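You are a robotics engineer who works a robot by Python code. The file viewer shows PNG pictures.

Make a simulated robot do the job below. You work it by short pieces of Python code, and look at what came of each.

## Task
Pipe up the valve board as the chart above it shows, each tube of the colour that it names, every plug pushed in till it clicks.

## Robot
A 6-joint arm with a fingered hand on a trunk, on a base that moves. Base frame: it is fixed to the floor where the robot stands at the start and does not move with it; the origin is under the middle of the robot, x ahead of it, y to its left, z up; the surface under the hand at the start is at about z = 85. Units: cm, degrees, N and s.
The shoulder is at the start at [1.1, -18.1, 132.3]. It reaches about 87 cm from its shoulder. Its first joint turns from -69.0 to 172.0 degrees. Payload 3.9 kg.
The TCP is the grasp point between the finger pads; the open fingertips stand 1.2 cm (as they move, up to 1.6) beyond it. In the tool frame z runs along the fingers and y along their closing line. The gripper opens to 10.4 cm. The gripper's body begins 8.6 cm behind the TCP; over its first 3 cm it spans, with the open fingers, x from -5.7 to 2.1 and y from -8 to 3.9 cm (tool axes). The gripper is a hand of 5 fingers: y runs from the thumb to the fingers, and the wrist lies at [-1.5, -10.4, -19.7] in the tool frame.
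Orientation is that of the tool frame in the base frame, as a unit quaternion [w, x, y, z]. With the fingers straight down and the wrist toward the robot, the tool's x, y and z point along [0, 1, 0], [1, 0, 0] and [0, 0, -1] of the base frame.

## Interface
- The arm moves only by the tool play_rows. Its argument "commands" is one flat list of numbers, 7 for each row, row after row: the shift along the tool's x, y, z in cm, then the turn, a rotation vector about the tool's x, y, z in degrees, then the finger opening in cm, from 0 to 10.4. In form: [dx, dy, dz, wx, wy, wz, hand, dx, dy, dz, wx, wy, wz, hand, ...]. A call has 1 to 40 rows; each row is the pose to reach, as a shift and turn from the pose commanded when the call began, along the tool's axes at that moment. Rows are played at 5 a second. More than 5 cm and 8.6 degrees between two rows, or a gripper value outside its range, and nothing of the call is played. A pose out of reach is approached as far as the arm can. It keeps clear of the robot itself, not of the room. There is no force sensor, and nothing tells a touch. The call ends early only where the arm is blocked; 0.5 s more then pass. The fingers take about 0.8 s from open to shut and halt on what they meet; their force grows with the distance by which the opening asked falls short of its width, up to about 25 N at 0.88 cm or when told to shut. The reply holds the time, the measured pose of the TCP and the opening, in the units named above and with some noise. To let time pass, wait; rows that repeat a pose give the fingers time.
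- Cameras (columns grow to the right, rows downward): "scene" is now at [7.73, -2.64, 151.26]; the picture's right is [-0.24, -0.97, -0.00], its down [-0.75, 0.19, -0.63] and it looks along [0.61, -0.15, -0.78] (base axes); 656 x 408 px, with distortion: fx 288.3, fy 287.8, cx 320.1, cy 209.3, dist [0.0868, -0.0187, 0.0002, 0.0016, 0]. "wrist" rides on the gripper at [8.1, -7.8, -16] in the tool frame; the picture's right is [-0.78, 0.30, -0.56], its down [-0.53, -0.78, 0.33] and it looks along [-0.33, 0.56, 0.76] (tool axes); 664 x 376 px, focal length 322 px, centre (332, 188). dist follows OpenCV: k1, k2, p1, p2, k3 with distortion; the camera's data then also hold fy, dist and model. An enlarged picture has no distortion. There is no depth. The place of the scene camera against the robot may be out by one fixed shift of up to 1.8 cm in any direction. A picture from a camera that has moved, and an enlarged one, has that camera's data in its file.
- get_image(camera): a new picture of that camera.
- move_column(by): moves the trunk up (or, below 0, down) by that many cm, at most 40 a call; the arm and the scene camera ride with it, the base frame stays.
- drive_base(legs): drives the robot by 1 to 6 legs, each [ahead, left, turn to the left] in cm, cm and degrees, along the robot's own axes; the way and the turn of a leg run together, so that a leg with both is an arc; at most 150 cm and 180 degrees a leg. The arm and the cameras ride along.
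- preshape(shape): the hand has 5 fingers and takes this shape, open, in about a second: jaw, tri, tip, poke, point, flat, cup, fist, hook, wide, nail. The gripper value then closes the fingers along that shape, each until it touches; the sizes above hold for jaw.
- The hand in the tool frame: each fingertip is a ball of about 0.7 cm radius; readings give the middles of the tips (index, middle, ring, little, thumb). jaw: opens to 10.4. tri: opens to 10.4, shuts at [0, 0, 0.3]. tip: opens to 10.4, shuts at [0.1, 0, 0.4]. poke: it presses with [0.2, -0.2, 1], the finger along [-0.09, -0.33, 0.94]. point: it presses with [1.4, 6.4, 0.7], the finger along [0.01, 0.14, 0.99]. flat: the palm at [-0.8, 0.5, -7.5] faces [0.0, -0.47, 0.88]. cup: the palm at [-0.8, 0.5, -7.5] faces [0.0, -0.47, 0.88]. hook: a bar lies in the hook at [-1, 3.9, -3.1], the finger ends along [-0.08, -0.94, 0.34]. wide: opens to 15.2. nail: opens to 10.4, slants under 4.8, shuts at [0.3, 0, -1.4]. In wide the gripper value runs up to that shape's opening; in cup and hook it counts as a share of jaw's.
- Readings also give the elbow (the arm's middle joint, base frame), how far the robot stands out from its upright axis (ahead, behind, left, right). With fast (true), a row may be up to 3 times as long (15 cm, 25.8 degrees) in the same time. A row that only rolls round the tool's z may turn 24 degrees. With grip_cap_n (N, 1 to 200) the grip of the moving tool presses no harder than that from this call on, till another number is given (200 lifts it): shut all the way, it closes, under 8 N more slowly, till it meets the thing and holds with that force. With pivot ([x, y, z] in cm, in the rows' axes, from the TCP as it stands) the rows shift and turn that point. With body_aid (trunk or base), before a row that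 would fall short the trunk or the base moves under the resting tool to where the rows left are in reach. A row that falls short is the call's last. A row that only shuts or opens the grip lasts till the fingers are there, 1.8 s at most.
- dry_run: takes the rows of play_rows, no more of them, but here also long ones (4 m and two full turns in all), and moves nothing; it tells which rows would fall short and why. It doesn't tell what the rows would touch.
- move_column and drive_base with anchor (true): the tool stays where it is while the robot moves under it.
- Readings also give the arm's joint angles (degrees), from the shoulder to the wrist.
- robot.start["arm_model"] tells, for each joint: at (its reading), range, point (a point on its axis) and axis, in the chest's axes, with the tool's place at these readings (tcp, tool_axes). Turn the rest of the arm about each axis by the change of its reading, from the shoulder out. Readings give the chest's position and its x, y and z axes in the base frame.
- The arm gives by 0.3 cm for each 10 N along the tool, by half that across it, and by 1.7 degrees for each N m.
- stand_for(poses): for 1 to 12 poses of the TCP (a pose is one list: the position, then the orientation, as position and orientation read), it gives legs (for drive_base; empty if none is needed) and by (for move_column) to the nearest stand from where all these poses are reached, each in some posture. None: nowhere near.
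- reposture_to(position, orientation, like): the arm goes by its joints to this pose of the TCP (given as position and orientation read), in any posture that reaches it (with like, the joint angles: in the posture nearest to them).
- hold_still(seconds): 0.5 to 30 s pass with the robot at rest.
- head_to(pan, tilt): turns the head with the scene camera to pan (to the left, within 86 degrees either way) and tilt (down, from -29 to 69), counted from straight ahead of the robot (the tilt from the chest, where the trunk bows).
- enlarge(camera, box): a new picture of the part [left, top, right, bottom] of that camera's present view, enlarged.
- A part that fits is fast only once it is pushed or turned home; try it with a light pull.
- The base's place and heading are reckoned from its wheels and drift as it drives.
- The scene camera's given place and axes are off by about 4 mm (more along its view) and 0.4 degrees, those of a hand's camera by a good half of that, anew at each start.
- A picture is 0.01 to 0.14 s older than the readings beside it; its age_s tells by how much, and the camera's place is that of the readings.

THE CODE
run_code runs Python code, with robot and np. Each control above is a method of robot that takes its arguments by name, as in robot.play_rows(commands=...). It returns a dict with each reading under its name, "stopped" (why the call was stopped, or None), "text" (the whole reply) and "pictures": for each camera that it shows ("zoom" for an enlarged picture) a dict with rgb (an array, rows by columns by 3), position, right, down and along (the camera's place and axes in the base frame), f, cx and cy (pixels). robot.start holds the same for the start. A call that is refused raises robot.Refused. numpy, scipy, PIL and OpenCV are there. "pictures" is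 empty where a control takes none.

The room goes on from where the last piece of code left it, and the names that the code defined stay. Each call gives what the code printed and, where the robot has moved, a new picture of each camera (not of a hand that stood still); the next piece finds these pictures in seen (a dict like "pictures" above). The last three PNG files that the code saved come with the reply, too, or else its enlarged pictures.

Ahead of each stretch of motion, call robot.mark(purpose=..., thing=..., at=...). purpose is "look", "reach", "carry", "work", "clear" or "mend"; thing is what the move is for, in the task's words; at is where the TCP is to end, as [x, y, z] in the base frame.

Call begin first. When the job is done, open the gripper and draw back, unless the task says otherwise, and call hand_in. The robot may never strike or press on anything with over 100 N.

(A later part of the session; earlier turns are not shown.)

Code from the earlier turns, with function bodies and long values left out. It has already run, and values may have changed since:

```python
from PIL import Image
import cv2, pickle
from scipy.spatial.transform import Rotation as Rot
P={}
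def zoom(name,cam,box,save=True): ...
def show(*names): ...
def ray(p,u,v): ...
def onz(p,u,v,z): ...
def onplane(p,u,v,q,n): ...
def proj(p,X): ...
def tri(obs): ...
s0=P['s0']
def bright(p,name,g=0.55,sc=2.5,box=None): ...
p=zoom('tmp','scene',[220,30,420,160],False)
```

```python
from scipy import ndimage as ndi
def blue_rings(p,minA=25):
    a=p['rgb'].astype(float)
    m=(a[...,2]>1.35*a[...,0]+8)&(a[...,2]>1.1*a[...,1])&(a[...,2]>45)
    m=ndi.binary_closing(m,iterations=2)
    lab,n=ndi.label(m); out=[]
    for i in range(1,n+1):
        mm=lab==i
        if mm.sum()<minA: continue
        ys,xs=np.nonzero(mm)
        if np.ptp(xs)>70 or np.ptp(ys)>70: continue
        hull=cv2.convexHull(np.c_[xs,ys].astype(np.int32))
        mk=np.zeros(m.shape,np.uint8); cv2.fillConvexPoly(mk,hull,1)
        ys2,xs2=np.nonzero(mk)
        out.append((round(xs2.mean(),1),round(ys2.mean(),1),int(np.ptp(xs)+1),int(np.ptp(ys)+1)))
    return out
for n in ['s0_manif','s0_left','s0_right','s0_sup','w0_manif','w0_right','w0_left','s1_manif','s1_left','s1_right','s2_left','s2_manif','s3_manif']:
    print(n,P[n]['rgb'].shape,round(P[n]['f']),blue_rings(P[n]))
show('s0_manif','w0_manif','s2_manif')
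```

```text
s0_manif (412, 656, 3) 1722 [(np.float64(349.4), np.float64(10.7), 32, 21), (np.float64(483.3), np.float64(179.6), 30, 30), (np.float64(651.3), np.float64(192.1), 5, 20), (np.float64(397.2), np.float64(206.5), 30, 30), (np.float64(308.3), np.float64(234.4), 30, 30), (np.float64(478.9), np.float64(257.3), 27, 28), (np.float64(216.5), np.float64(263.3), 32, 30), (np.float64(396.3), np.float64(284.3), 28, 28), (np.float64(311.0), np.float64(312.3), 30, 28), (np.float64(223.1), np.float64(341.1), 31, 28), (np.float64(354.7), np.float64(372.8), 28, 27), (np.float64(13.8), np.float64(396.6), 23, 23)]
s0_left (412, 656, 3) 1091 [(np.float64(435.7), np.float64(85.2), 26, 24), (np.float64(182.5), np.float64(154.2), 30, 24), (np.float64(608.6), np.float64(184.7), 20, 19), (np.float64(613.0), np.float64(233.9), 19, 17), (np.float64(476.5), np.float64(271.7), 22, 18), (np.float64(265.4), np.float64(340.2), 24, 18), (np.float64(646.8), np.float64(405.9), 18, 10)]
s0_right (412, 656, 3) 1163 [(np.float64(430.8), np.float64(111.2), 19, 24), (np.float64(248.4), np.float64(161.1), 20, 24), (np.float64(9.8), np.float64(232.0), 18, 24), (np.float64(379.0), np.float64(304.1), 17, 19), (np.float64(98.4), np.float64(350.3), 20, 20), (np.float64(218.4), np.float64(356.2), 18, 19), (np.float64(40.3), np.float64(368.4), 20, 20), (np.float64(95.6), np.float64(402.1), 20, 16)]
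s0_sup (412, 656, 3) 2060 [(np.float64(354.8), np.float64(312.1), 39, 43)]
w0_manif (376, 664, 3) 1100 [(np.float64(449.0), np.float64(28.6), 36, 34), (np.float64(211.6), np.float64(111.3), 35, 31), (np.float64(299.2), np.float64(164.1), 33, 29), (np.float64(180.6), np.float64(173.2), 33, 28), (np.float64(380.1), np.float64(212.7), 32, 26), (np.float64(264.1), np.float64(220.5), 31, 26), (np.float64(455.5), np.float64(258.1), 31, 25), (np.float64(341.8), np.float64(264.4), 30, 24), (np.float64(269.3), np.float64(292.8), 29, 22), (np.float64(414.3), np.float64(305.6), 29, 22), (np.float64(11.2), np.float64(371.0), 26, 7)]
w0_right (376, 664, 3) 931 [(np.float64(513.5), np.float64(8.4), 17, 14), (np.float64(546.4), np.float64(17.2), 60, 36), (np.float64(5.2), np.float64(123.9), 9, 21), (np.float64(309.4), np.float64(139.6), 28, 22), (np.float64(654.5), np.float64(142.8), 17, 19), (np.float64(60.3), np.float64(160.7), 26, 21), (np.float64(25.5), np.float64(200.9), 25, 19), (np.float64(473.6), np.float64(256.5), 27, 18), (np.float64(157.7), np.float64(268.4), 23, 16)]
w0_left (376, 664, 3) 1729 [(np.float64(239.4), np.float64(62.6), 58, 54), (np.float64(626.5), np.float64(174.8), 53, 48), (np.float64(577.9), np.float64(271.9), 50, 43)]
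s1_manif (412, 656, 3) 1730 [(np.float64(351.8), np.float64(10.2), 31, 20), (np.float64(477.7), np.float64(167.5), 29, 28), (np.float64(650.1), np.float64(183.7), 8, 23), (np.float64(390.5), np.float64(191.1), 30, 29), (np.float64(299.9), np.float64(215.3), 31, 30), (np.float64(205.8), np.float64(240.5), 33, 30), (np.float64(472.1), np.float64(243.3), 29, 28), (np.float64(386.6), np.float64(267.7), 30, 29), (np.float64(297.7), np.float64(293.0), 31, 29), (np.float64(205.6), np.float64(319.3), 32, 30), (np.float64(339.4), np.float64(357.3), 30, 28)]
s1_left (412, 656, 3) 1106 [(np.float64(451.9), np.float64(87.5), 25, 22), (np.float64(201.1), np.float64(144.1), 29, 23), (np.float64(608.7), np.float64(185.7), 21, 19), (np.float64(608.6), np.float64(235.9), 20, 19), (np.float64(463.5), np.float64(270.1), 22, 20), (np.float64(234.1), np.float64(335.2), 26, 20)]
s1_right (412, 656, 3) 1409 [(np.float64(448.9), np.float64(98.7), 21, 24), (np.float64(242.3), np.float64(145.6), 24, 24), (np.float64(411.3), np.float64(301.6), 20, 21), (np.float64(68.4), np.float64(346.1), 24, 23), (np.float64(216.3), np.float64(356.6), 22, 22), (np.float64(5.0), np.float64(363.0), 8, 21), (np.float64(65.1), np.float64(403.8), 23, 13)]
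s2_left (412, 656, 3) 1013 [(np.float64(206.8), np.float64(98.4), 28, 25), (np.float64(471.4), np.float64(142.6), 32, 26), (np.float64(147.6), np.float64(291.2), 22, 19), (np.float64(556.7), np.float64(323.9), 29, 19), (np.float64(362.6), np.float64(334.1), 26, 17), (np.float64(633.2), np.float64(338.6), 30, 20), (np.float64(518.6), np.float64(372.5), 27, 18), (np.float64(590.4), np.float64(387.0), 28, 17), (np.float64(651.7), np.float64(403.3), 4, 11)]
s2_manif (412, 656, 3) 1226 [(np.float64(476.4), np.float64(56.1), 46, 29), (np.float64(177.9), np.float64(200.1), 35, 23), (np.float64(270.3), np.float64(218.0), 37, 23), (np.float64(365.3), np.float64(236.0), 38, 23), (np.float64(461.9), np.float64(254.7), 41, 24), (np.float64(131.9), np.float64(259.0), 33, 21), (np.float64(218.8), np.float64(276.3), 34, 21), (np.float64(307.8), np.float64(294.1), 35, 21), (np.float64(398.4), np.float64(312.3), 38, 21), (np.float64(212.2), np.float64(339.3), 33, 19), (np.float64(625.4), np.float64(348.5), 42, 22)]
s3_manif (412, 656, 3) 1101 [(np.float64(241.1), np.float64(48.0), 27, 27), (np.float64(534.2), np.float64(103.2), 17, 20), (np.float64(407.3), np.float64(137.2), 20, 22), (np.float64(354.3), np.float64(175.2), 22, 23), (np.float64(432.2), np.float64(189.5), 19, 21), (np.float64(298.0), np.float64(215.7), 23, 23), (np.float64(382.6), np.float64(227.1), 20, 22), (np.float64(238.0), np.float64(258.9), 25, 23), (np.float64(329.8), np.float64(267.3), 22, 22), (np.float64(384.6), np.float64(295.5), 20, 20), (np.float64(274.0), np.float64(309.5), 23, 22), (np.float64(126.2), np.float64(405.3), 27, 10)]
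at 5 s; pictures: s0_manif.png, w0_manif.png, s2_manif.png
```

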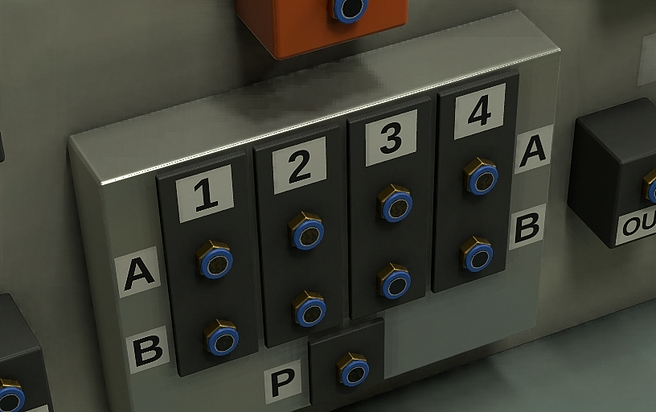

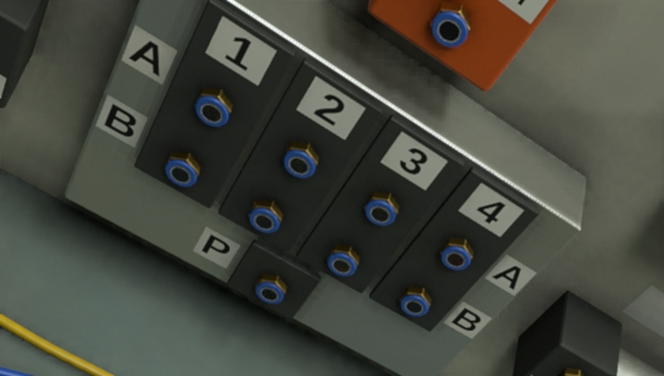

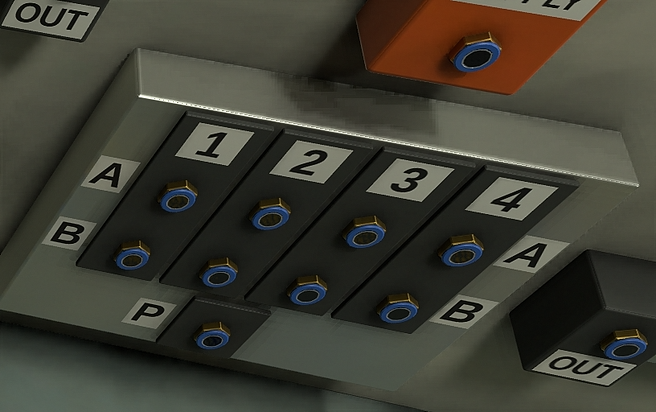

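```python
O={'1A':[('s0_manif',216.5,263.3),('w0_manif',211.6,111.3),('s1_manif',205.8,240.5),('s2_manif',177.9,200.1)],
'2A':[('s0_manif',308.3,234.4),('w0_manif',299.2,164.1),('s1_manif',299.9,215.3),('s2_manif',270.3,218.0)],
'3A':[('s0_manif',397.2,206.5),('w0_manif',380.1,212.7),('s1_manif',390.5,191.1),('s2_manif',365.3,236.0)],
'4A':[('s0_manif',483.3,179.6),('w0_manif',455.5,258.1),('s1_manif',477.7,167.5),('s2_manif',461.9,254.7)],
'1B':[('s0_manif',223.1,341.1),('w0_manif',180.6,173.2),('s1_manif',205.6,319.3),('s2_manif',131.9,259.0)],
'2B':[('s0_manif',311,312.3),('w0_manif',264.1,220.5),('s1_manif',297.7,293),('s2_manif',218.8,276.3)],
'3B':[('s0_manif',396.3,284.3),('w0_manif',341.8,264.4),('s1_manif',386.6,267.7),('s2_manif',307.8,294.1)],
'4B':[('s0_manif',478.9,257.3),('w0_manif',414.3,305.6),('s1_manif',472.1,243.3),('s2_manif',398.4,312.3)],
'P':[('s0_manif',354.7,372.8),('w0_manif',269.3,292.8),('s1_manif',339.4,357.3),('s2_manif',212.2,339.3)],
'SUP':[('s0_sup',354.8,312.1),('w0_manif',449,28.6),('s2_manif',476.4,56.1)],
'HOOD_OUT':[('s0_right',248.4,161.1),('w0_right',309.4,139.6),('s1_right',242.3,145.6)],
'HOOD_IN':[('s0_right',430.8,111.2),('w0_right',473.6,256.5),('s1_right',448.9,98.7)],
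'LIFT_OUT':[('s0_right',218.4,356.2),('w0_right',157.7,268.4),('s1_right',216.3,356.6)],
'CLAMP_OUT':[('s0_left',476.5,271.7),('w0_left',239.4,62.6),('s1_left',463.5,270.1),('s2_left',362.6,334.1)],
'LIFT_IN':[('s0_right',379,304.1),('s1_right',411.3,301.6)],
'CLAMP_IN':[('s0_left',265.4,340.2),('s1_left',234.1,335.2),('s2_left',147.6,291.2)],
'SHUT_IN':[('s0_left',182.5,154.2),('s1_left',201.1,144.1),('s2_left',206.8,98.4)],
'SHUT_OUT':[('s0_left',435.7,85.2),('s1_left',451.9,87.5),('s2_left',471.4,142.6)]}
port0={}
for k,v in O.items():
    X,e=tri([(P[n],u,w) for n,u,w in v]); port0[k]=X; print(k,X,np.round(e,2))
for n in ['s0','s1','s2','s3']: print(P[n]['position'])
for n,a,b in [('B1L',(251.5,230),(79,79)),('Y3L',(290,248.5),(99,150)),('Y4L',(341,252.5),(158,214)),('B2R',(387,222),(258,225)),('B3R',(451,217),(327,281)),('RR',(437,178),(361,227))]:
    print(n,tri([(P['s0'],*a),(P['w0'],*b)]))
```

```text
1A [ 70.11 -11.43 103.3 ] [0.09 0.03 0.07 0.13]
2A [ 70.69 -15.76 103.64] [0.09 0.03 0.08 0.14]
3A [ 71.12 -19.98 104.09] [0.1  0.04 0.1  0.15]
4A [ 71.56 -24.13 104.51] [0.13 0.07 0.13 0.16]
1B [ 70.11 -11.43  98.88] [0.11 0.12 0.1  0.1 ]
2B [ 70.7  -15.76  99.25] [0.13 0.12 0.09 0.12]
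3B [ 71.19 -20.    99.7 ] [0.14 0.13 0.1  0.13]
4B [ 71.67 -24.17 100.13] [0.16 0.13 0.12 0.15]
P [ 71.01 -17.9   94.87] [0.17 0.22 0.12 0.11]
SUP [ 71.01 -17.85 114.12] [0.1  0.24 0.22]
HOOD_OUT [ 71.44 -32.98 116.41] [0.05 0.41 0.36]
HOOD_IN [ 72.22 -44.87 117.69] [0.21 0.7  0.56]
LIFT_OUT [ 71.21 -32.88 102.94] [0.21 0.14 0.15]
CLAMP_OUT [68.61 -1.24 98.74] [0.1  0.13 0.12 0.09]
LIFT_IN [ 78.02 -49.02 100.01] [0.03 0.03]
CLAMP_IN [64.97 13.32 98.93] [0.08 0.05 0.12]
SHUT_IN [ 65.15  13.42 113.74] [0.08 0.05 0.12]
SHUT_OUT [ 68.14  -1.2  114.  ] [0.06 0.07 0.12]
[  7.73  -2.64 151.26]
[ 10.1   -2.07 156.33]
[  5.98   3.44 150.21]
[  5.02  -6.38 150.62]
B1L (array([57.05,  4.94, 85.8 ]), [0.2504861463394916, 0.25048614633949384])
Y3L (array([48.27, -4.22, 86.4 ]), [0.30579826542078975, 0.30579826542079613])
Y4L (array([ 43.5 , -16.4 ,  87.38]), [0.5159327397098586, 0.5159327397098694])
B2R (array([ 49.95, -31.19,  87.32]), [0.7939663476482616, 0.7939663476482747])
B3R (array([ 47.39, -48.54,  87.02]), [0.9023485911686232, 0.9023485911686018])
RR (array([ 61.47, -51.77,  87.9 ]), [0.7961250945281195, 0.7961250945281073])
at 5 s; pictures: none, as the robot has not moved
```

```python
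import time
from scipy.optimize import least_squares
# board model: u (right), h(up), d (out toward robot)
names=list(O.keys())
def board_pts(g):
    px,pz,zP,zS,x1,x2,zl,zu,dS,dC=g
    D={}
    for i in range(4):
        D[f'{i+1}A']=np.array([(i-1.5)*px,pz,0]); D[f'{i+1}B']=np.array([(i-1.5)*px,0,0])
    D['P']=np.array([0,zP,0]); D['SUP']=np.array([0,zS,dS])
    for nm,s,z in [('HOOD',1,zu),('LIFT',1,zl),('SHUT',-1,zu),('CLAMP',-1,zl)]:
        D[nm+'_OUT']=np.array([s*x1,z,dC]); D[nm+'_IN']=np.array([s*x2,z,dC])
    return D
def b2w(b,pose):
    x,y,z,th=pose; n=np.array([np.cos(th),np.sin(th),0]); t=np.array([np.sin(th),-np.cos(th),0])
    return np.array([x,y,z])+b[0]*t+np.array([0,0,b[1]])-b[2]*n
def corr(p,dw,dc,rv):
    q=dict(p); R=np.c_[p['right'],p['down'],p['along']]
    u,_,vt=np.linalg.svd(R); R=u@vt
    q['position']=np.array(p['position'])+dw+R@dc
    R=R@Rot.from_rotvec(np.radians(rv)).as_matrix()
    q['right'],q['down'],q['along']=R.T
    return q
def res(x):
    pose=x[:4];g=x[4:14];sw=x[14:17];sc=x[17:20];sr=x[20:23];wc=x[23:26];wr=x[26:29]
    D=board_pts(g);r=[]
    for k,v in O.items():
        X=b2w(D[k],pose)
        for n,u,w in v:
            p=corr(P[n],sw,sc,sr) if n[0]=='s' else corr(P[n],0,wc,wr)
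            r+=list((proj(p,X)-[u,w])/(p['f']/1000))
    r+=list(sw/1.0)+list(sc/0.3)+list(sr/0.3)+list(wc/0.2)+list(wr/0.2)
    return np.array(r)
x0=np.r_[71,-18,99,0.2, 4.4,4.4,-4.5,15,17,32,0,15,0,0,np.zeros(15)]
sol=least_squares(res,x0); x=sol.x
print('pose',x[:3],np.degrees(x[3]));print('g',x[4:14]);print(x[14:].reshape(-1,3)); print('rms',np.sqrt(np.mean(sol.fun**2)))
cov=np.linalg.inv(sol.jac.T@sol.jac); print(np.sqrt(np.diag(cov))[:14])
print(sol.fun[:-15].reshape(-1,2).T)
BA0=x.copy()
```

```text
pose [ 74.17 -17.84  96.42] 12.915659029422269
g [ 4.65  4.55 -4.75 15.35 17.7  32.88  0.6  15.77 -0.05 -0.  ]
[[ 0.92  0.49 -0.8 ]
 [ 0.12  0.13  0.26]
 [-0.02 -0.23  0.03]
 [ 0.02  0.03 -0.04]
 [-0.04  0.05 -0.25]]
rms 0.21955899498991127
[0.96 0.25 0.91 0.   0.09 0.09 0.11 0.3  0.34 0.64 0.06 0.31 0.08 0.05]
[[-0.06 -0.02  0.   -0.03 -0.03 -0.1   0.01  0.07 -0.02  0.12  0.02 -0.19 -0.01  0.15  0.06  0.04 -0.03 -0.01  0.09  0.04 -0.05 -0.07  0.1   0.04
  -0.13 -0.06  0.01 -0.12 -0.13 -0.    0.04  0.02 -0.08  0.1   0.14  0.1   0.01  0.22 -0.07  0.22  0.13 -0.03  0.01 -0.2   0.02  0.21 -0.04 -0.14
  -0.11 -0.23  0.16 -0.04  0.05 -0.01 -0.19 -0.04  0.01 -0.26  0.05  0.17  0.12  0.01  0.07]
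 [-0.1   0.05  0.06  0.04  0.03 -0.15 -0.   -0.07  0.12 -0.   -0.09  0.08  0.13 -0.06 -0.01  0.   -0.08  0.03 -0.13 -0.13 -0.    0.02 -0.09 -0.03
   0.12  0.14 -0.07 -0.03  0.15  0.06 -0.04 -0.04  0.01  0.28 -0.09 -0.03  0.   -0.17  0.27 -0.01 -0.37  0.01  0.4  -0.17  0.08 -0.1   0.11  0.03
  -0.03  0.32  0.08 -0.16 -0.05 -0.09 -0.01 -0.11 -0.11 -0.06  0.1   0.02  0.11 -0.07  0.01]]
at 5 s; pictures: none, as the robot has not moved
```

```python
AM=robot.start['arm_model']
J=[0,1,3,4,5,6]
q_at=np.array(AM['at'])[J]; q_rng=np.array(AM['range'])[J]; a_pt=np.array(AM['point'])[J]; a_ax=np.array(AM['axis'])[J]
a_ax/=np.linalg.norm(a_ax,axis=1)[:,None]
def orth(R):
    u,_,vt=np.linalg.svd(R); return u@vt
R_at=orth(np.array(AM['tool_axes']).T); p_at=np.array(AM['tcp'])
def rod(a,t):
    K=np.array([[0,-a[2],a[1]],[a[2],0,-a[0]],[-a[1],a[0],0]]); return np.eye(3)+np.sin(t)*K+(1-np.cos(t))*K@K
def fk(q,full=False):
    R=np.eye(3);t=np.zeros(3);pts=[];axs=[]
    for i in range(6):
        pts.append(R@a_pt[i]+t);axs.append(R@a_ax[i])
        Ri=rod(a_ax[i],np.radians(q[i]-q_at[i])); ti=a_pt[i]-Ri@a_pt[i]
        t=R@ti+t; R=R@Ri
    if full: return R@p_at+t,R@R_at,np.array(pts),np.array(axs)
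    return R@p_at+t,R@R_at
def ik(p,R,q0,it=60):
    q=np.array(q0,float)
    for _ in range(it):
        pp,RR,pts,axs=fk(q,True)
        e=np.r_[p-pp,20*Rot.from_matrix(R@RR.T).as_rotvec()]
        if np.linalg.norm(e)<0.02: break
        Jm=np.r_[np.cross(axs,pp-pts).T,20*axs.T]
        dq=np.degrees(Jm.T@np.linalg.solve(Jm@Jm.T+1.0*np.eye(6),e))
        m=np.abs(dq).max()
        if m>20: dq*=20/m
        q=np.clip(q+dq,q_rng[:,0],q_rng[:,1])
    return q,np.linalg.norm(e)
def grip_R(az,a,el=0):
    # plug direction azimuth az (deg, 0=+x, + left); a = angle between tool z and plug axis
    az,a=np.radians([az,a]); d=np.array([np.cos(az),np.sin(az),0]); up=np.array([0,0,1.])
    z=np.cos(a)*d-np.sin(a)*up; x=np.sin(a)*d+np.cos(a)*up
    return np.c_[x,np.cross(z,x),z]
# robot frame: chest at (-3,0,zc); table z 85
rng=np.random.default_rng(0)
def allik(p,R,n=14):
    out=[]
    for k in range(n):
        q0=rng.uniform(q_rng[:,0],q_rng[:,1]) if k else q_at
        q,e=ik(p,R,q0)
        if e<0.1 and not any(np.abs(q-o).max()<3 for o in out): out.append(q)
    return out
for zc in (132,120):
  ch=np.array([-3,0,zc])
  print('chest',zc)
  for nm,p,az in [('ins',(60,-18,97),0),('insL',(60,12,112),0),('insR',(60,-50,112),0),('L',(45,5,85),90),('R',(45,-45,85),-90),('R2',(35,-45,85),-120),('R3',(35,-18,85),-90),('R4',(35,-18,85),-150)]:
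    print(nm,[np.round(q).astype(int).tolist() for q in allik(np.array(p)-ch,grip_R(az,55))])
```

```text
chest 132
ins [[25, -9, 93, 134, 84, -86], [27, -19, 73, -59, -74, 110]]
insL []
insR [[-52, 147, 71, -91, 32, -38], [40, 25, 81, -12, -85, 89]]
L []
R []
R2 []
R3 []
R4 []
chest 120
ins [[35, -22, 83, -59, -87, 96], [34, -10, 103, 132, 98, -99]]
insL []
insR [[-37, 145, 71, -79, 40, -58], [55, 24, 80, -14, -96, 80], [-35, 143, 95, 72, -43, 157]]
L [[4, -11, 109, -161, 75, -169]]
R []
R2 []
R3 []
R4 []
at 5 s; pictures: none, as the robot has not moved
```

```python
KK=[np.array([[0,-a[2],a[1]],[a[2],0,-a[0]],[-a[1],a[0],0]]) for a in a_ax]
def bfk(Q):
    N=len(Q);R=np.tile(np.eye(3),(N,1,1));t=np.zeros((N,3));pts=[];axs=[]
    for i in range(6):
        pts.append(R@a_pt[i]+t);axs.append(R@a_ax[i])
        th=np.radians(Q[:,i]-q_at[i])[:,None,None]
        Ri=np.eye(3)+np.sin(th)*KK[i]+(1-np.cos(th))*(KK[i]@KK[i]); ti=a_pt[i]-Ri@a_pt[i]
        t=np.einsum('nij,nj->ni',R,ti)+t; R=R@Ri
    return R@p_at+t,R@R_at,np.stack(pts,1),np.stack(axs,1)
def bik(Pp,Rr,Q,it=40,marg=3):
    Q=Q.copy()
    for _ in range(it):
        pp,RR,pts,axs=bfk(Q)
        e=np.c_[Pp-pp,20*Rot.from_matrix(Rr@RR.transpose(0,2,1)).as_rotvec()]
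        Jm=np.concatenate([np.cross(axs,pp[:,None]-pts),20*axs],2).transpose(0,2,1)
        dq=np.degrees(np.einsum('nji,nj->ni',Jm,np.linalg.solve(Jm@Jm.transpose(0,2,1)+1.0*np.eye(6),e[...,None])[...,0]))
        m=np.abs(dq).max(1,keepdims=True); dq*=np.minimum(1,25/(m+1e-9))
        Q=np.clip(Q+dq,q_rng[:,0]+marg,q_rng[:,1]-marg)
    return Q,np.linalg.norm(e,axis=1)
import matplotlib; matplotlib.use('Agg')
import matplotlib.pyplot as plt
```

```text
Traceback (most recent call last):
  File "code12", line 21, in <module>
    import matplotlib; matplotlib.use('Agg')
    ^^^^^^^^^^^^^^^^^
ModuleNotFoundError: No module named 'matplotlib'
at 5 s; pictures: none, as the robot has not moved
```

```python
xs=np.arange(75,14,-5); ys=np.arange(40,-81,-5)
def reachmap(R,dz,ns=6):
    X,Y=np.meshgrid(xs,ys,indexing='ij'); Pp=np.c_[X.ravel()+3,Y.ravel(),np.full(X.size,dz)]
    Pp=np.repeat(Pp,ns,0); Q=rng.uniform(q_rng[:,0],q_rng[:,1],(len(Pp),6)); Q[:,0]=rng.uniform(-40,80,len(Q));Q[:,1]=rng.uniform(0,120,len(Q))
    Q,e=bik(Pp,np.tile(R,(len(Pp),1,1)),Q,it=30)
    ok=(e<0.2).reshape(len(xs),len(ys),ns); Q=Q.reshape(len(xs),len(ys),ns,6)
    A=(ok&(Q[...,4]>0)).any(2);B=(ok&(Q[...,4]<0)).any(2)
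    return A,B
def tile(A,B,txt):
    im=np.zeros(A.shape+(3,),np.uint8); im[...,0]=A*255; im[...,1]=B*200
    im=cv2.resize(im,None,fx=8,fy=8,interpolation=cv2.INTER_NEAREST)
    im[:,8*8+4]=(90,90,255); im[5*8+4,:]=(90,90,255)
    cv2.putText(im,txt,(2,12),0,0.4,(255,255,255),1); im[-1]=128;im[:,-1]=128
    return im
t0=time.time()
rows=[]
for dz in (-45,-35,-25,-15):
    rows.append(np.hstack([tile(*reachmap(grip_R(az,55),dz),f'az{az} dz{dz}') for az in (135,90,45,0,-45,-90,-135)]))
Image.fromarray(np.vstack(rows)).save('a.png'); print(time.time()-t0)
```

```text
10.703291654586792
at 5 s; pictures: a.png
```

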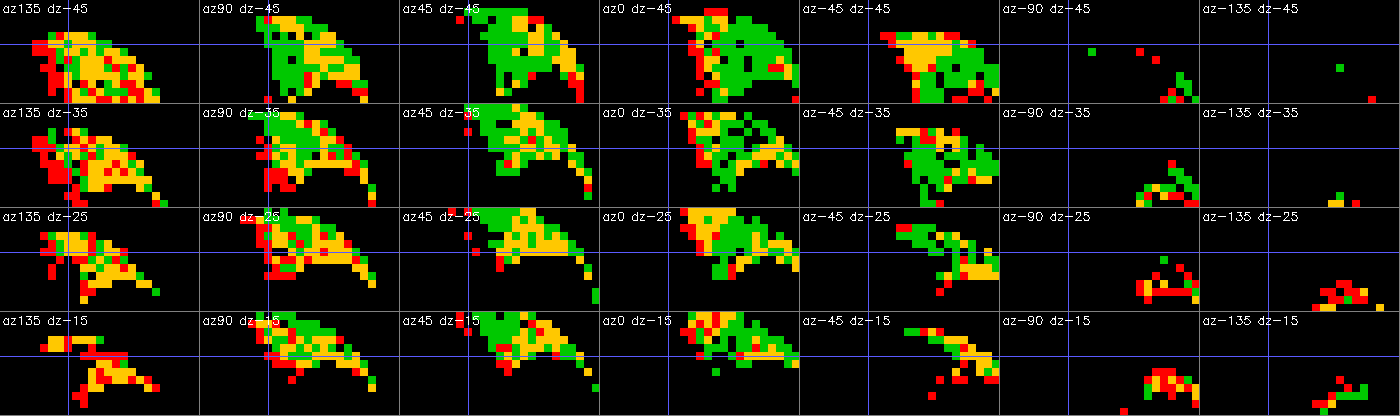

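```python
CAL=dict(sw=BA0[14:17],sc=BA0[17:20],sr=BA0[20:23],wc=BA0[23:26],wr=BA0[26:29])
def cs(p): return corr(p,CAL['sw'],CAL['sc'],CAL['sr'])
def cw(p): return corr(p,0,CAL['wc'],CAL['wr'])
for n,a,b in [('B1L',(251.5,230),(79,79)),('Y3L',(290,248.5),(99,150)),('Y4L',(341,252.5),(158,214)),('B2R',(387,222),(258,225)),('B3R',(451,217),(327,281)),('RR',(437,178),(361,227))]:
    print(n,tri([(cs(P['s0']),*a),(cw(P['w0']),*b)]))
zoom('z1','scene',[105,270,165,325]); zoom('z2','wrist',[85,130,185,190]); zoom('z3','scene',[170,232,230,280])
for n in ['z1','z2','z3']: print(P[n]['f'])
```

```text
B1L (array([57.74,  5.48, 84.67]), [0.06205558705816888, 0.06205558705818983])
Y3L (array([48.9 , -3.79, 85.23]), [0.11325793377605758, 0.11325793377604973])
Y4L (array([ 44.23, -16.14,  85.95]), [0.018443081509207152, 0.018443081509202215])
B2R (array([ 51.49, -31.57,  84.64]), [0.19829771622373665, 0.1982977162237325])
B3R (array([ 48.58, -49.18,  84.97]), [0.11835914329338948, 0.11835914329339922])
RR (array([ 64.95, -54.25,  83.28]), [0.09302429478262465, 0.09302429478263707])
2201.6
2017.4
2485.5
at 5 s; pictures: z1.png, z2.png, z3.png
```

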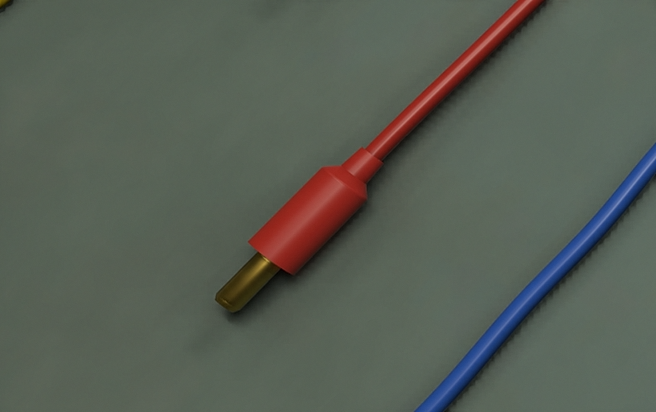

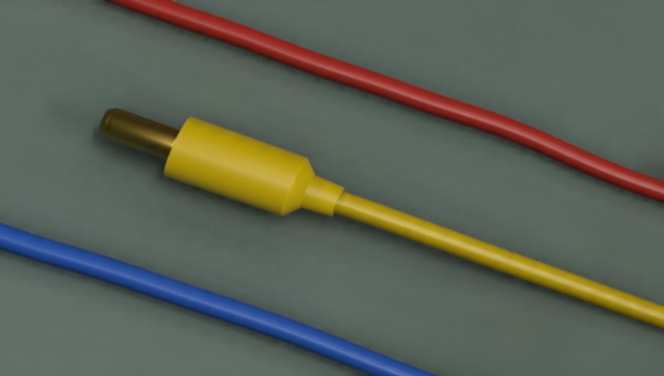

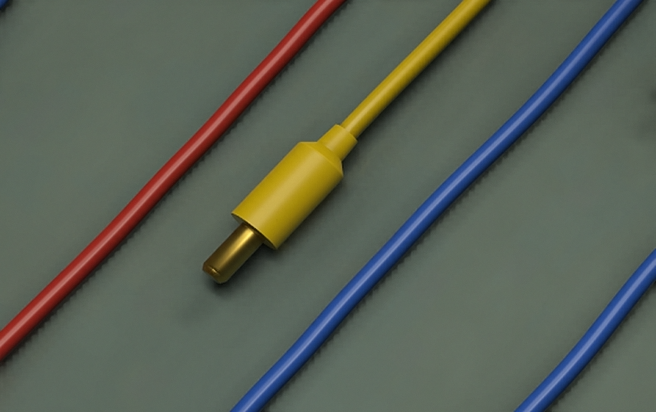

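```python
robot.mark(purpose='reach',thing='red tube plug',at=[48.5,8,86])
r=robot.preshape(shape='tip'); print(r['text'])
r=robot.head_to(pan=-8,tilt=48)
p=zoom('tmp','scene',[400,0,656,220],False); bright(p,'a',sc=1.5)
```

```text
clock: 5.5
position: [35.25, -26.39, 124.86]
orientation: [-0.001, 0.706, 0.708, 0.002]
grip_width: 9.79
shape: tip
fingertips: [[-0.07, 5.82, 0.22], [-0.85, -0.32, -4.26], [-2.55, -0.79, -5.01], [-3.61, -0.89, -5.64], [-0.04, -5.96, 0.25]]
joint angles: [9.6, 126.3, 0.0, 126.8, -78.7, 46.7, -138.5]
elbow: [0.63, -45.11, 151.96]
trunk travel left (down, up): [-42.5, 3.2]
robot x, y, heading: [0.12, 0.1, 0.2]
stands out: [41.9, 28.4, 28.4, 53.4]
chest position: [-2.89, -0.34, 132.22]
chest axes: [[1.0, 0.0, -0.0032], [0.0, 1.0, 0.0034], [0.0032, -0.0034, 1.0]]
head pan, tilt: [-45.0, 55.0]
at 7 s; pictures: scene, wrist, a.png
```

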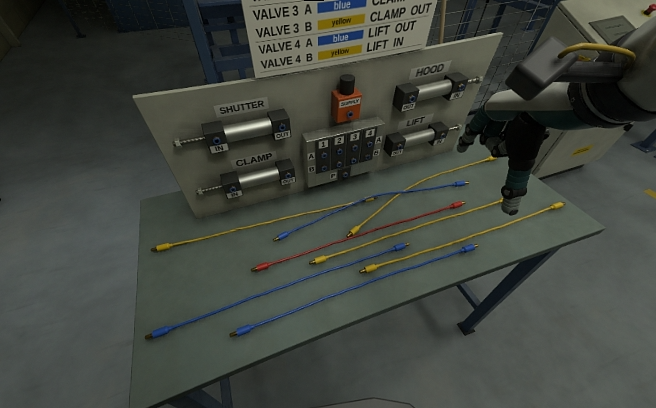

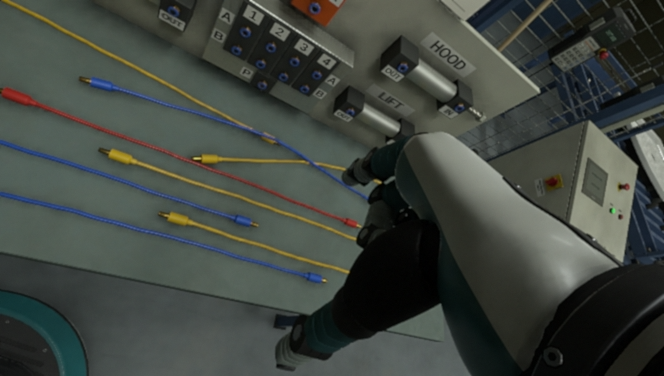

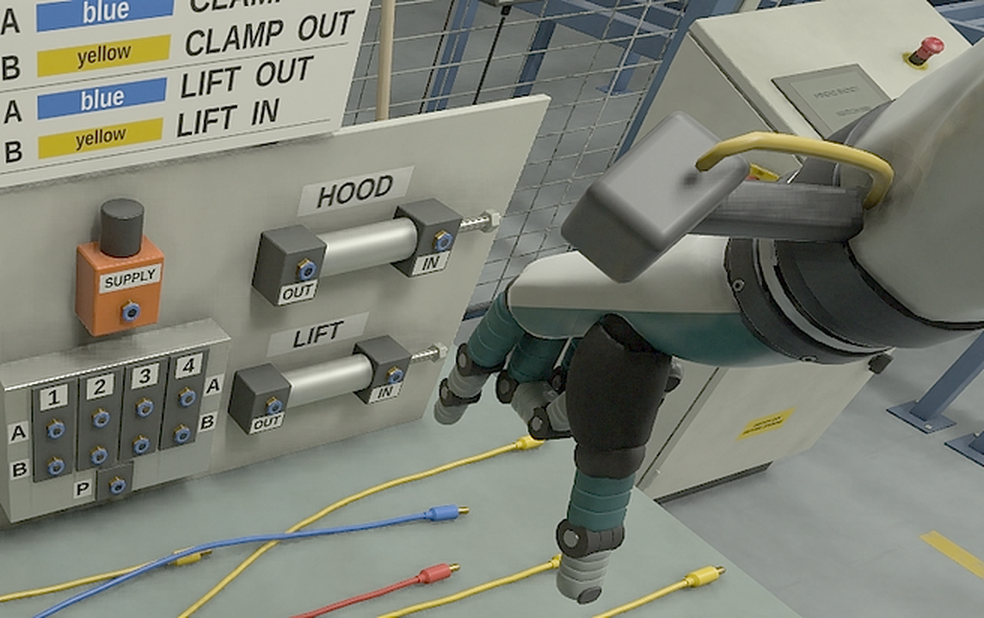

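```python
P['s4']=seen['scene']
TZ=84.6
BP=BA0[:4].copy(); GEO=BA0[4:14].copy()
def Bw(u,v,h):  # board frame (u right, v into board, h above bench) -> base frame
    th=BP[3]; return np.array([BP[0]+u*np.sin(th)+v*np.cos(th),BP[1]-u*np.cos(th)+v*np.sin(th),TZ+h])
def wB(X):
    th=BP[3]; d=np.array(X)-[BP[0],BP[1],TZ]; return np.array([d[0]*np.sin(th)-d[1]*np.cos(th),d[0]*np.cos(th)+d[1]*np.sin(th),d[2]])
for n,a,b in [('Y1',(124,250),(352,179)),('Y2',(326,219),(466,130)),('Y3',(290,248),(470,177)),('Y4',(341,252),(527,171)),('B1',(251,230),(439,157)),('B2',(125,338),(387,222)),('B3',(215,326),(451,217)),('R',(231,261),(437,178))]:
    print(n,wB(onz(cs(s0),*a,TZ+.8)),wB(onz(cs(s0),*b,TZ+.8)))
for c in [(108,200),(563,192),(167,213)]: print(c,wB(onz(cs(s0),*c,TZ)))
print('front left',wB(onz(cs(P['s2']),255,252,TZ)),'robot',wB([0,0,0]))
for nm,u,v in [('s2',260,360),('s2',300,372),('s2',340,402),('s3',430,355),('s3',330,368),('s3',290,403)]: print('chest edge ray at z85',onz(cs(P[nm]),u,v,85), onz(cs(P[nm]),u,v,130))
for nm,u,v in [('s2',297,303),('s2',450,386),('s3',312,318),('s3',345,318)]: print('base edge',onz(cs(P[nm]),u,v,30),onz(cs(P[nm]),u,v,50))
print('board top',wB(onplane(cs(s0),82,87,Bw(0,7,0),Bw(0,1,0)-Bw(0,0,0))),wB(onplane(cs(s0),462,5,Bw(0,7,0),Bw(0,1,0)-Bw(0,0,0))))
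def quat(R): x,y,z,w=Rot.from_matrix(R).as_quat(); return [w,x,y,z]
hd=np.degrees(BP[3])
for ps in [[(Bw(0,-1.5,7),0)],[(Bw(0,-1.5,7),0),(Bw(-32,-18,1),90)],[(Bw(32,-1.5,27),0)]]:
    r=robot.stand_for(poses=[list(p)+quat(grip_R(hd+az,55)) for p,az in ps]); print(r['text'] if r else r)
```

```text
Y1 [-56.75  -2.57   0.8 ] [ 7.98 -6.85  0.8 ]
Y2 [ -6.62 -17.18   0.8 ] [56.5  -4.27  0.8 ]
Y3 [-19.35 -21.32   0.8 ] [ 40.49 -22.79   0.8 ]
Y4 [ -8.11 -28.38   0.8 ] [ 57.14 -28.62   0.8 ]
B1 [-26.58 -11.22   0.8 ] [ 38.6 -11.2   0.8]
B2 [-57.86 -25.55   0.8 ] [  7.96 -25.76   0.8 ]
B3 [-41.16 -31.86   0.8 ] [ 24.56 -32.21   0.8 ]
R [-33.97 -18.05   0.8 ] [ 31.49 -18.56   0.8 ]
(108, 200) [-59.77  18.53   0.  ]
(563, 192) [ 59.46 -38.9    0.  ]
(167, 213) [-45.77   5.94   0.  ]
front left [-59.88 -38.59   0.  ] robot [-33.97 -68.3  -84.6 ]
chest edge ray at z85 [ 5.5  17.12 85.  ] [  6.54   7.8  130.  ]
chest edge ray at z85 [ 7.68  9.3  85.  ] [  7.19   5.47 130.  ]
chest edge ray at z85 [ 7.46  0.62 85.  ] [  7.12   2.88 130.  ]
chest edge ray at z85 [ -2.27 -28.01  85.  ] [  3.42 -12.66 130.  ]
chest edge ray at z85 [  9.88 -12.31  85.  ] [  7.1   -7.91 130.  ]
chest edge ray at z85 [11.28 -3.27 85.  ] [  7.52  -5.18 130.  ]
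base edge [27.52 27.58 30.  ] [24.07 23.6  50.  ]
base edge [ 31.03 -32.13  30.  ] [ 26.99 -26.09  50.  ]
base edge [ 30.03 -24.85  30.  ] [ 25.99 -21.69  50.  ]
base edge [ 20.83 -34.12  30.  ] [ 18.33 -29.42  50.  ]
board top [-45.53   7.    36.42] [46.81  7.   36.54]
legs: [[7.5, 0.0, 0.0]]
by: -10.0
legs: [[0.0, 7.5, 0.0]]
by: -30.0
legs: [[15.0, -7.5, 0.0]]
by: -10.0
at 10 s; pictures: scene, wrist
```

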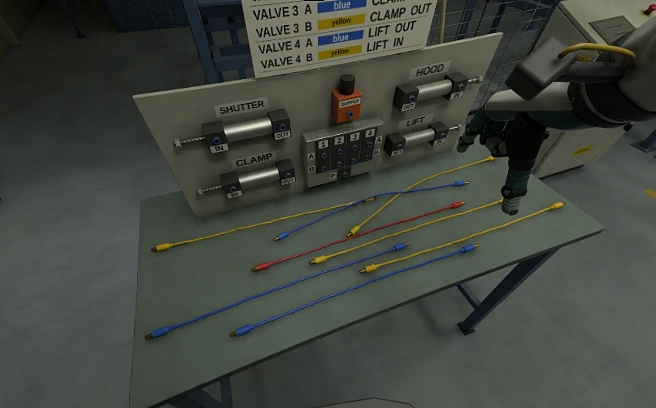

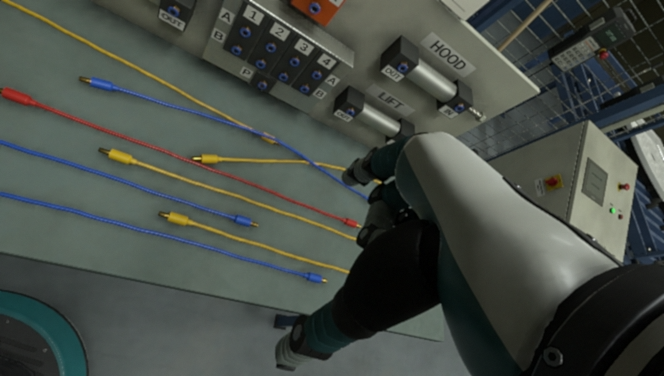

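```python
print('right leg foot',wB(onz(cs(s0),445,299,0)), wB(onz(cs(P['s3']),353,235,0)))
print('left leg top',wB(onplane(cs(P['s2']),283,266,Bw(0,-35,0),Bw(0,1,0)-Bw(0,0,0))))
def gR(az,a=55,roll=0,el=0):
    R=grip_R(0,a)
    return Rot.from_euler('z',az,degrees=True).as_matrix()@Rot.from_euler('y',-el,degrees=True).as_matrix()@Rot.from_euler('x',roll,degrees=True).as_matrix()@R
def tochest(S,b,az,roll=0,el=0,a=55):
    ub,vb,h,zc=S; d=np.array([b[1]-vb,-(b[0]-ub),TZ+b[2]-zc]); Rz=Rot.from_euler('z',-h,degrees=True).as_matrix()
    return Rz@d+[3,0,0], gR(az-h,a,roll,el)
def sols(p,R,n=40):
    Q=rng.uniform(q_rng[:,0],q_rng[:,1],(n,6))
    Q,e=bik(np.tile(p,(n,1)),np.tile(R,(n,1,1)),Q,it=50,marg=0); out=[]
    for q in Q[e<0.1]:
        if not any(np.abs(q-o).max()<4 for o in out): out.append(q)
    return sorted(out,key=lambda q:q[1])
for S in [(-20,-57,0,130),(-20,-57,0,118),(-20,-57,20,124)]:
    print('stand',S)
    for nm,b,az,ro,el in [('pickR',(-31,-18,1),90,0,0),('pickY2',(-4,-17,1),100,0,0),('pick2',(-38,-22,1),120,0,0),('apex',(-35,-20,60),45,0,40),('P',(0,-1.5,7),0,0,0),('P',(0,-1.5,7),0,30,0),('P',(0,-1.5,7),0,-30,0),('SUP',(0,-1.5,27),0,0,0),('CLI',(-32,-1.5,12),0,0,0),('SHI',(-32,-1.5,27),0,0,0),('LII',(32,-1.5,12),0,0,0),('HOI',(32,-1.5,27),0,0,0)]:
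        print(' ',nm,ro,[np.round(q).astype(int).tolist() for q in sols(*tochest(S,b,az,ro,el))])
```

```text
right leg foot [ 55.18 -35.05 -84.6 ] [ 55.27 -34.59 -84.6 ]
left leg top [-56.   -35.   -15.47]
stand (-20, -57, 0, 130)
  pickR 0 []
  pickY2 0 [[-6, 18, 113, 50, -68, 7], [-5, 29, 92, -110, 56, 169]]
  pick2 0 []
  apex 0 []
  P 0 [[17, -19, 81, -59, -71, 109], [16, -6, 101, 137, 83, -86]]
  P 30 [[19, -9, 94, -20, -85, 108]]
  P -30 [[14, -19, 90, 94, 68, -81], [16, -19, 64, -95, -68, 124]]
  SUP 0 [[33, -9, 116, 132, 106, -108]]
  CLI 0 []
  SHI 0 []
  LII 0 [[21, 28, 81, -10, -70, 100]]
  HOI 0 [[33, 33, 92, -4, -91, 91], [-40, 129, 102, 47, -47, 171], [-42, 139, 81, -102, 36, -36]]
stand (-20, -57, 0, 118)
  pickR 0 []
  pickY2 0 [[-2, 27, 129, 54, -77, 26], [0, 41, 108, -108, 63, -170], [-58, 144, 107, -90, -30, -118]]
  pick2 0 []
  apex 0 []
  P 0 [[25, -22, 93, -59, -84, 93], [24, -8, 113, 135, 97, -99]]
  P 30 [[29, -10, 103, -22, -103, 102]]
  P -30 []
  SUP 0 [[51, -22, 94, -61, -105, 76]]
  CLI 0 []
  SHI 0 []
  LII 0 [[30, 32, 91, -5, -87, 93], [-47, 140, 80, -106, 34, -29]]
  HOI 0 [[51, 32, 90, -6, -102, 81], [-25, 133, 103, 66, -50, 152], [-27, 138, 79, -88, 44, -58]]
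stand (-20, -57, 20, 124)
  pickR 0 []
  pickY2 0 []
  pick2 0 []
  apex 0 []
  P 0 [[11, 3, 105, -43, -95, 110], [11, 28, 117, 160, 110, -69]]
  P 30 [[6, 24, 118, 3, -102, 133], [6, 53, 111, -149, 92, -38], [-51, 126, 124, 34, -47, -138]]
  P -30 [[10, -3, 89, -76, -84, 110], [8, 4, 112, 112, 92, -90]]
  SUP 0 []
  CLI 0 []
  SHI 0 []
  LII 0 []
  HOI 0 []
at 10 s; pictures: none, as the robot has not moved
```

```python
xs=np.arange(80,24,-4); ys=np.arange(28,-81,-4)
def reachmap(R,dz,marg=6):
    X,Y=np.meshgrid(xs,ys,indexing='ij'); Pp=np.c_[X.ravel()+3,Y.ravel(),np.full(X.size,dz)]
    seeds=[]
    for q2,q1 in ((20,15),(125,-20)):
        for q4 in (-120,-40,40,120):
            for q5 in (-70,70):
                q=np.array([q1,q2,90,q4,q5,0.]); _,RR=fk(q); ax=RR@(R_at.T@a_ax[5])
                rv=Rot.from_matrix(R@RR.T).as_quat(); tw=np.degrees(2*np.arctan2(rv[:3]@ax,rv[3])); q[5]=np.clip((tw+180)%360-180,-160,160); seeds.append(q)
    ns=len(seeds); Q=np.tile(np.array(seeds),(len(Pp),1)); Pp=np.repeat(Pp,ns,0)
    Q,e=bik(Pp,np.tile(R,(len(Pp),1,1)),Q,it=22,marg=marg)
    ok=(e<0.2).reshape(len(xs),len(ys),ns); Q=Q.reshape(len(xs),len(ys),ns,6)
    return [(ok&((Q[...,1]>85)==hi)&((Q[...,4]>0)==pos)).any(2) for hi in (0,1) for pos in (0,1)]
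def tile(M,txt):
    s=8; im=np.zeros((len(xs)*s,len(ys)*s,3),np.uint8)
    for m,c,(i,j) in zip(M,[(0,220,0),(255,40,40),(60,120,255),(255,255,0)],[(0,0),(0,4),(4,0),(4,4)]):
        for a,b in zip(*np.nonzero(m)): im[a*s+i:a*s+i+4,b*s+j:b*s+j+4]=c
    im[:,7*s]=(200,200,200); im[5*s,:]=(200,200,200); im[:,17*s]=(90,90,90); im[10*s]=(90,90,90)
    cv2.putText(im,txt,(2,10),0,0.4,(255,255,255),1); im[-1]=(128,0,128);im[:,-1]=(128,0,128)
    return im
t0=time.time()
rows=[]
for dz in (-48,-40,-32,-24,-14):
    rows.append(np.hstack([tile(reachmap(gR(az,55,ro),dz),f'az{az} r{ro} dz{dz}') for az,ro in ((125,0),(90,0),(45,0),(0,0),(0,30),(-45,0))]))
Image.fromarray(np.vstack(rows)).save('a.png'); print(time.time()-t0)
```

```text
25.373460292816162
at 10 s; pictures: a.png
```

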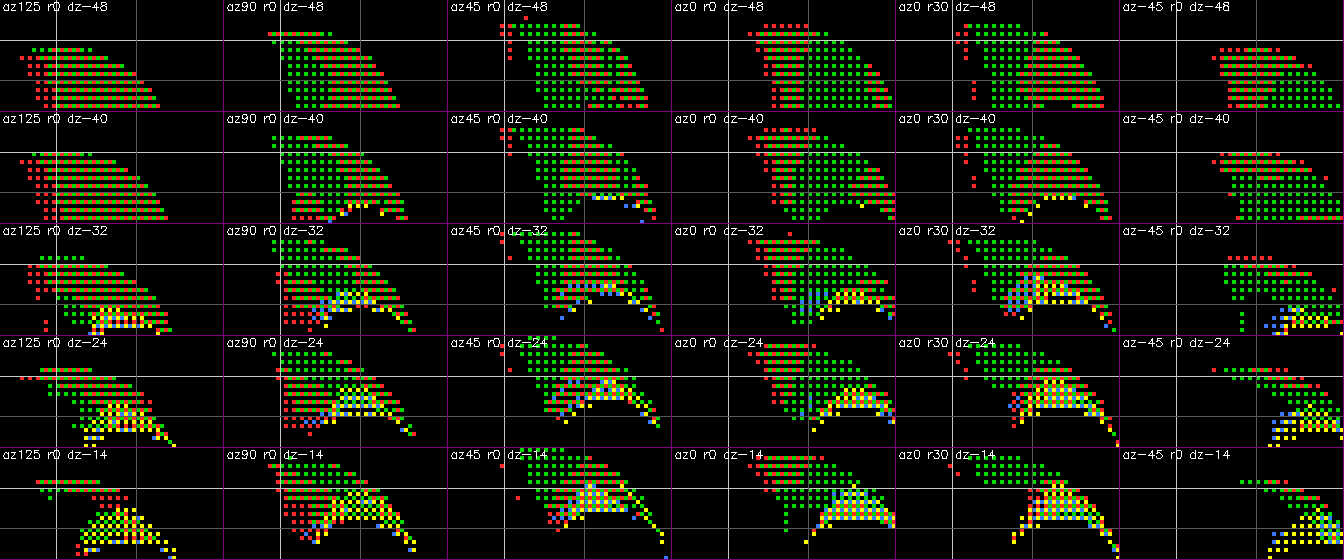

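```python
for z in (20,30,40,50,60):
    print('z',z)
    print('  s0',[onz(cs(s0),u,v,z)[:2].round(0).tolist() for u,v in [(240,404),(358,368),(392,370),(427,393)]])
    print('  s2',[onz(cs(P['s2']),u,v,z)[:2].round(0).tolist() for u,v in [(224,361),(242,333),(266,311),(298,302),(329,311),(453,386)]])
    print('  s3',[onz(cs(P['s3']),u,v,z)[:2].round(0).tolist() for u,v in [(215,406),(283,335),(312,318),(345,318)]])
    print('  w0',[onz(cw(P['w0']),u,v,z)[:2].round(0).tolist() for u,v in [(0,290),(45,302),(75,330),(87,370)]])
print(tri([(cs(s0),358,368),(cs(P['s3']),283,335)]),tri([(cs(s0),392,370),(cs(P['s3']),312,318)]))
p=zoom('tmp','wrist',[0,250,220,376],False); bright(p,'a',sc=1.5)
p=zoom('tmp','scene',[120,300,480,408],False); bright(p,'b',sc=1.5)
```

```text
z 20
  s0 [[29.0, 24.0], [29.0, -22.0], [26.0, -35.0], [16.0, -44.0]]
  s2 [[-3.0, 43.0], [8.0, 43.0], [20.0, 39.0], [30.0, 29.0], [33.0, 16.0], [34.0, -36.0]]
  s3 [[35.0, 19.0], [36.0, -13.0], [32.0, -26.0], [22.0, -36.0]]
  w0 [[28.0, 7.0], [29.0, -4.0], [25.0, -14.0], [18.0, -22.0]]
z 30
  s0 [[28.0, 22.0], [28.0, -20.0], [24.0, -32.0], [15.0, -41.0]]
  s2 [[-2.0, 40.0], [8.0, 40.0], [19.0, 37.0], [28.0, 27.0], [31.0, 15.0], [32.0, -33.0]]
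  s3 [[33.0, 17.0], [33.0, -13.0], [30.0, -25.0], [21.0, -34.0]]
  w0 [[28.0, 5.0], [29.0, -5.0], [25.0, -14.0], [19.0, -22.0]]
z 40
  s0 [[26.0, 20.0], [26.0, -19.0], [23.0, -30.0], [15.0, -38.0]]
  s2 [[-2.0, 37.0], [8.0, 37.0], [18.0, 34.0], [26.0, 25.0], [29.0, 14.0], [29.0, -30.0]]
  s3 [[31.0, 15.0], [31.0, -12.0], [28.0, -23.0], [20.0, -32.0]]
  w0 [[28.0, 2.0], [29.0, -6.0], [26.0, -15.0], [19.0, -22.0]]
z 50
  s0 [[24.0, 18.0], [25.0, -17.0], [22.0, -27.0], [14.0, -35.0]]
  s2 [[-1.0, 34.0], [8.0, 34.0], [17.0, 31.0], [25.0, 23.0], [27.0, 13.0], [27.0, -27.0]]
  s3 [[29.0, 13.0], [29.0, -12.0], [26.0, -22.0], [18.0, -29.0]]
  w0 [[28.0, 0.0], [28.0, -7.0], [26.0, -15.0], [20.0, -21.0]]
z 60
  s0 [[23.0, 16.0], [23.0, -16.0], [20.0, -25.0], [14.0, -31.0]]
  s2 [[0.0, 31.0], [8.0, 31.0], [16.0, 28.0], [23.0, 21.0], [25.0, 12.0], [25.0, -24.0]]
  s3 [[26.0, 11.0], [27.0, -11.0], [24.0, -20.0], [17.0, -27.0]]
  w0 [[28.0, -2.0], [28.0, -8.0], [26.0, -15.0], [21.0, -21.0]]
(array([ 14.94,  -8.24, 110.44]), [0.05057404647778897, 0.050574046477796876]) (array([ 13.93, -12.28, 109.83]), [0.029404827262169343, 0.02940482726216519])
at 12 s; pictures: a.png, b.png
```

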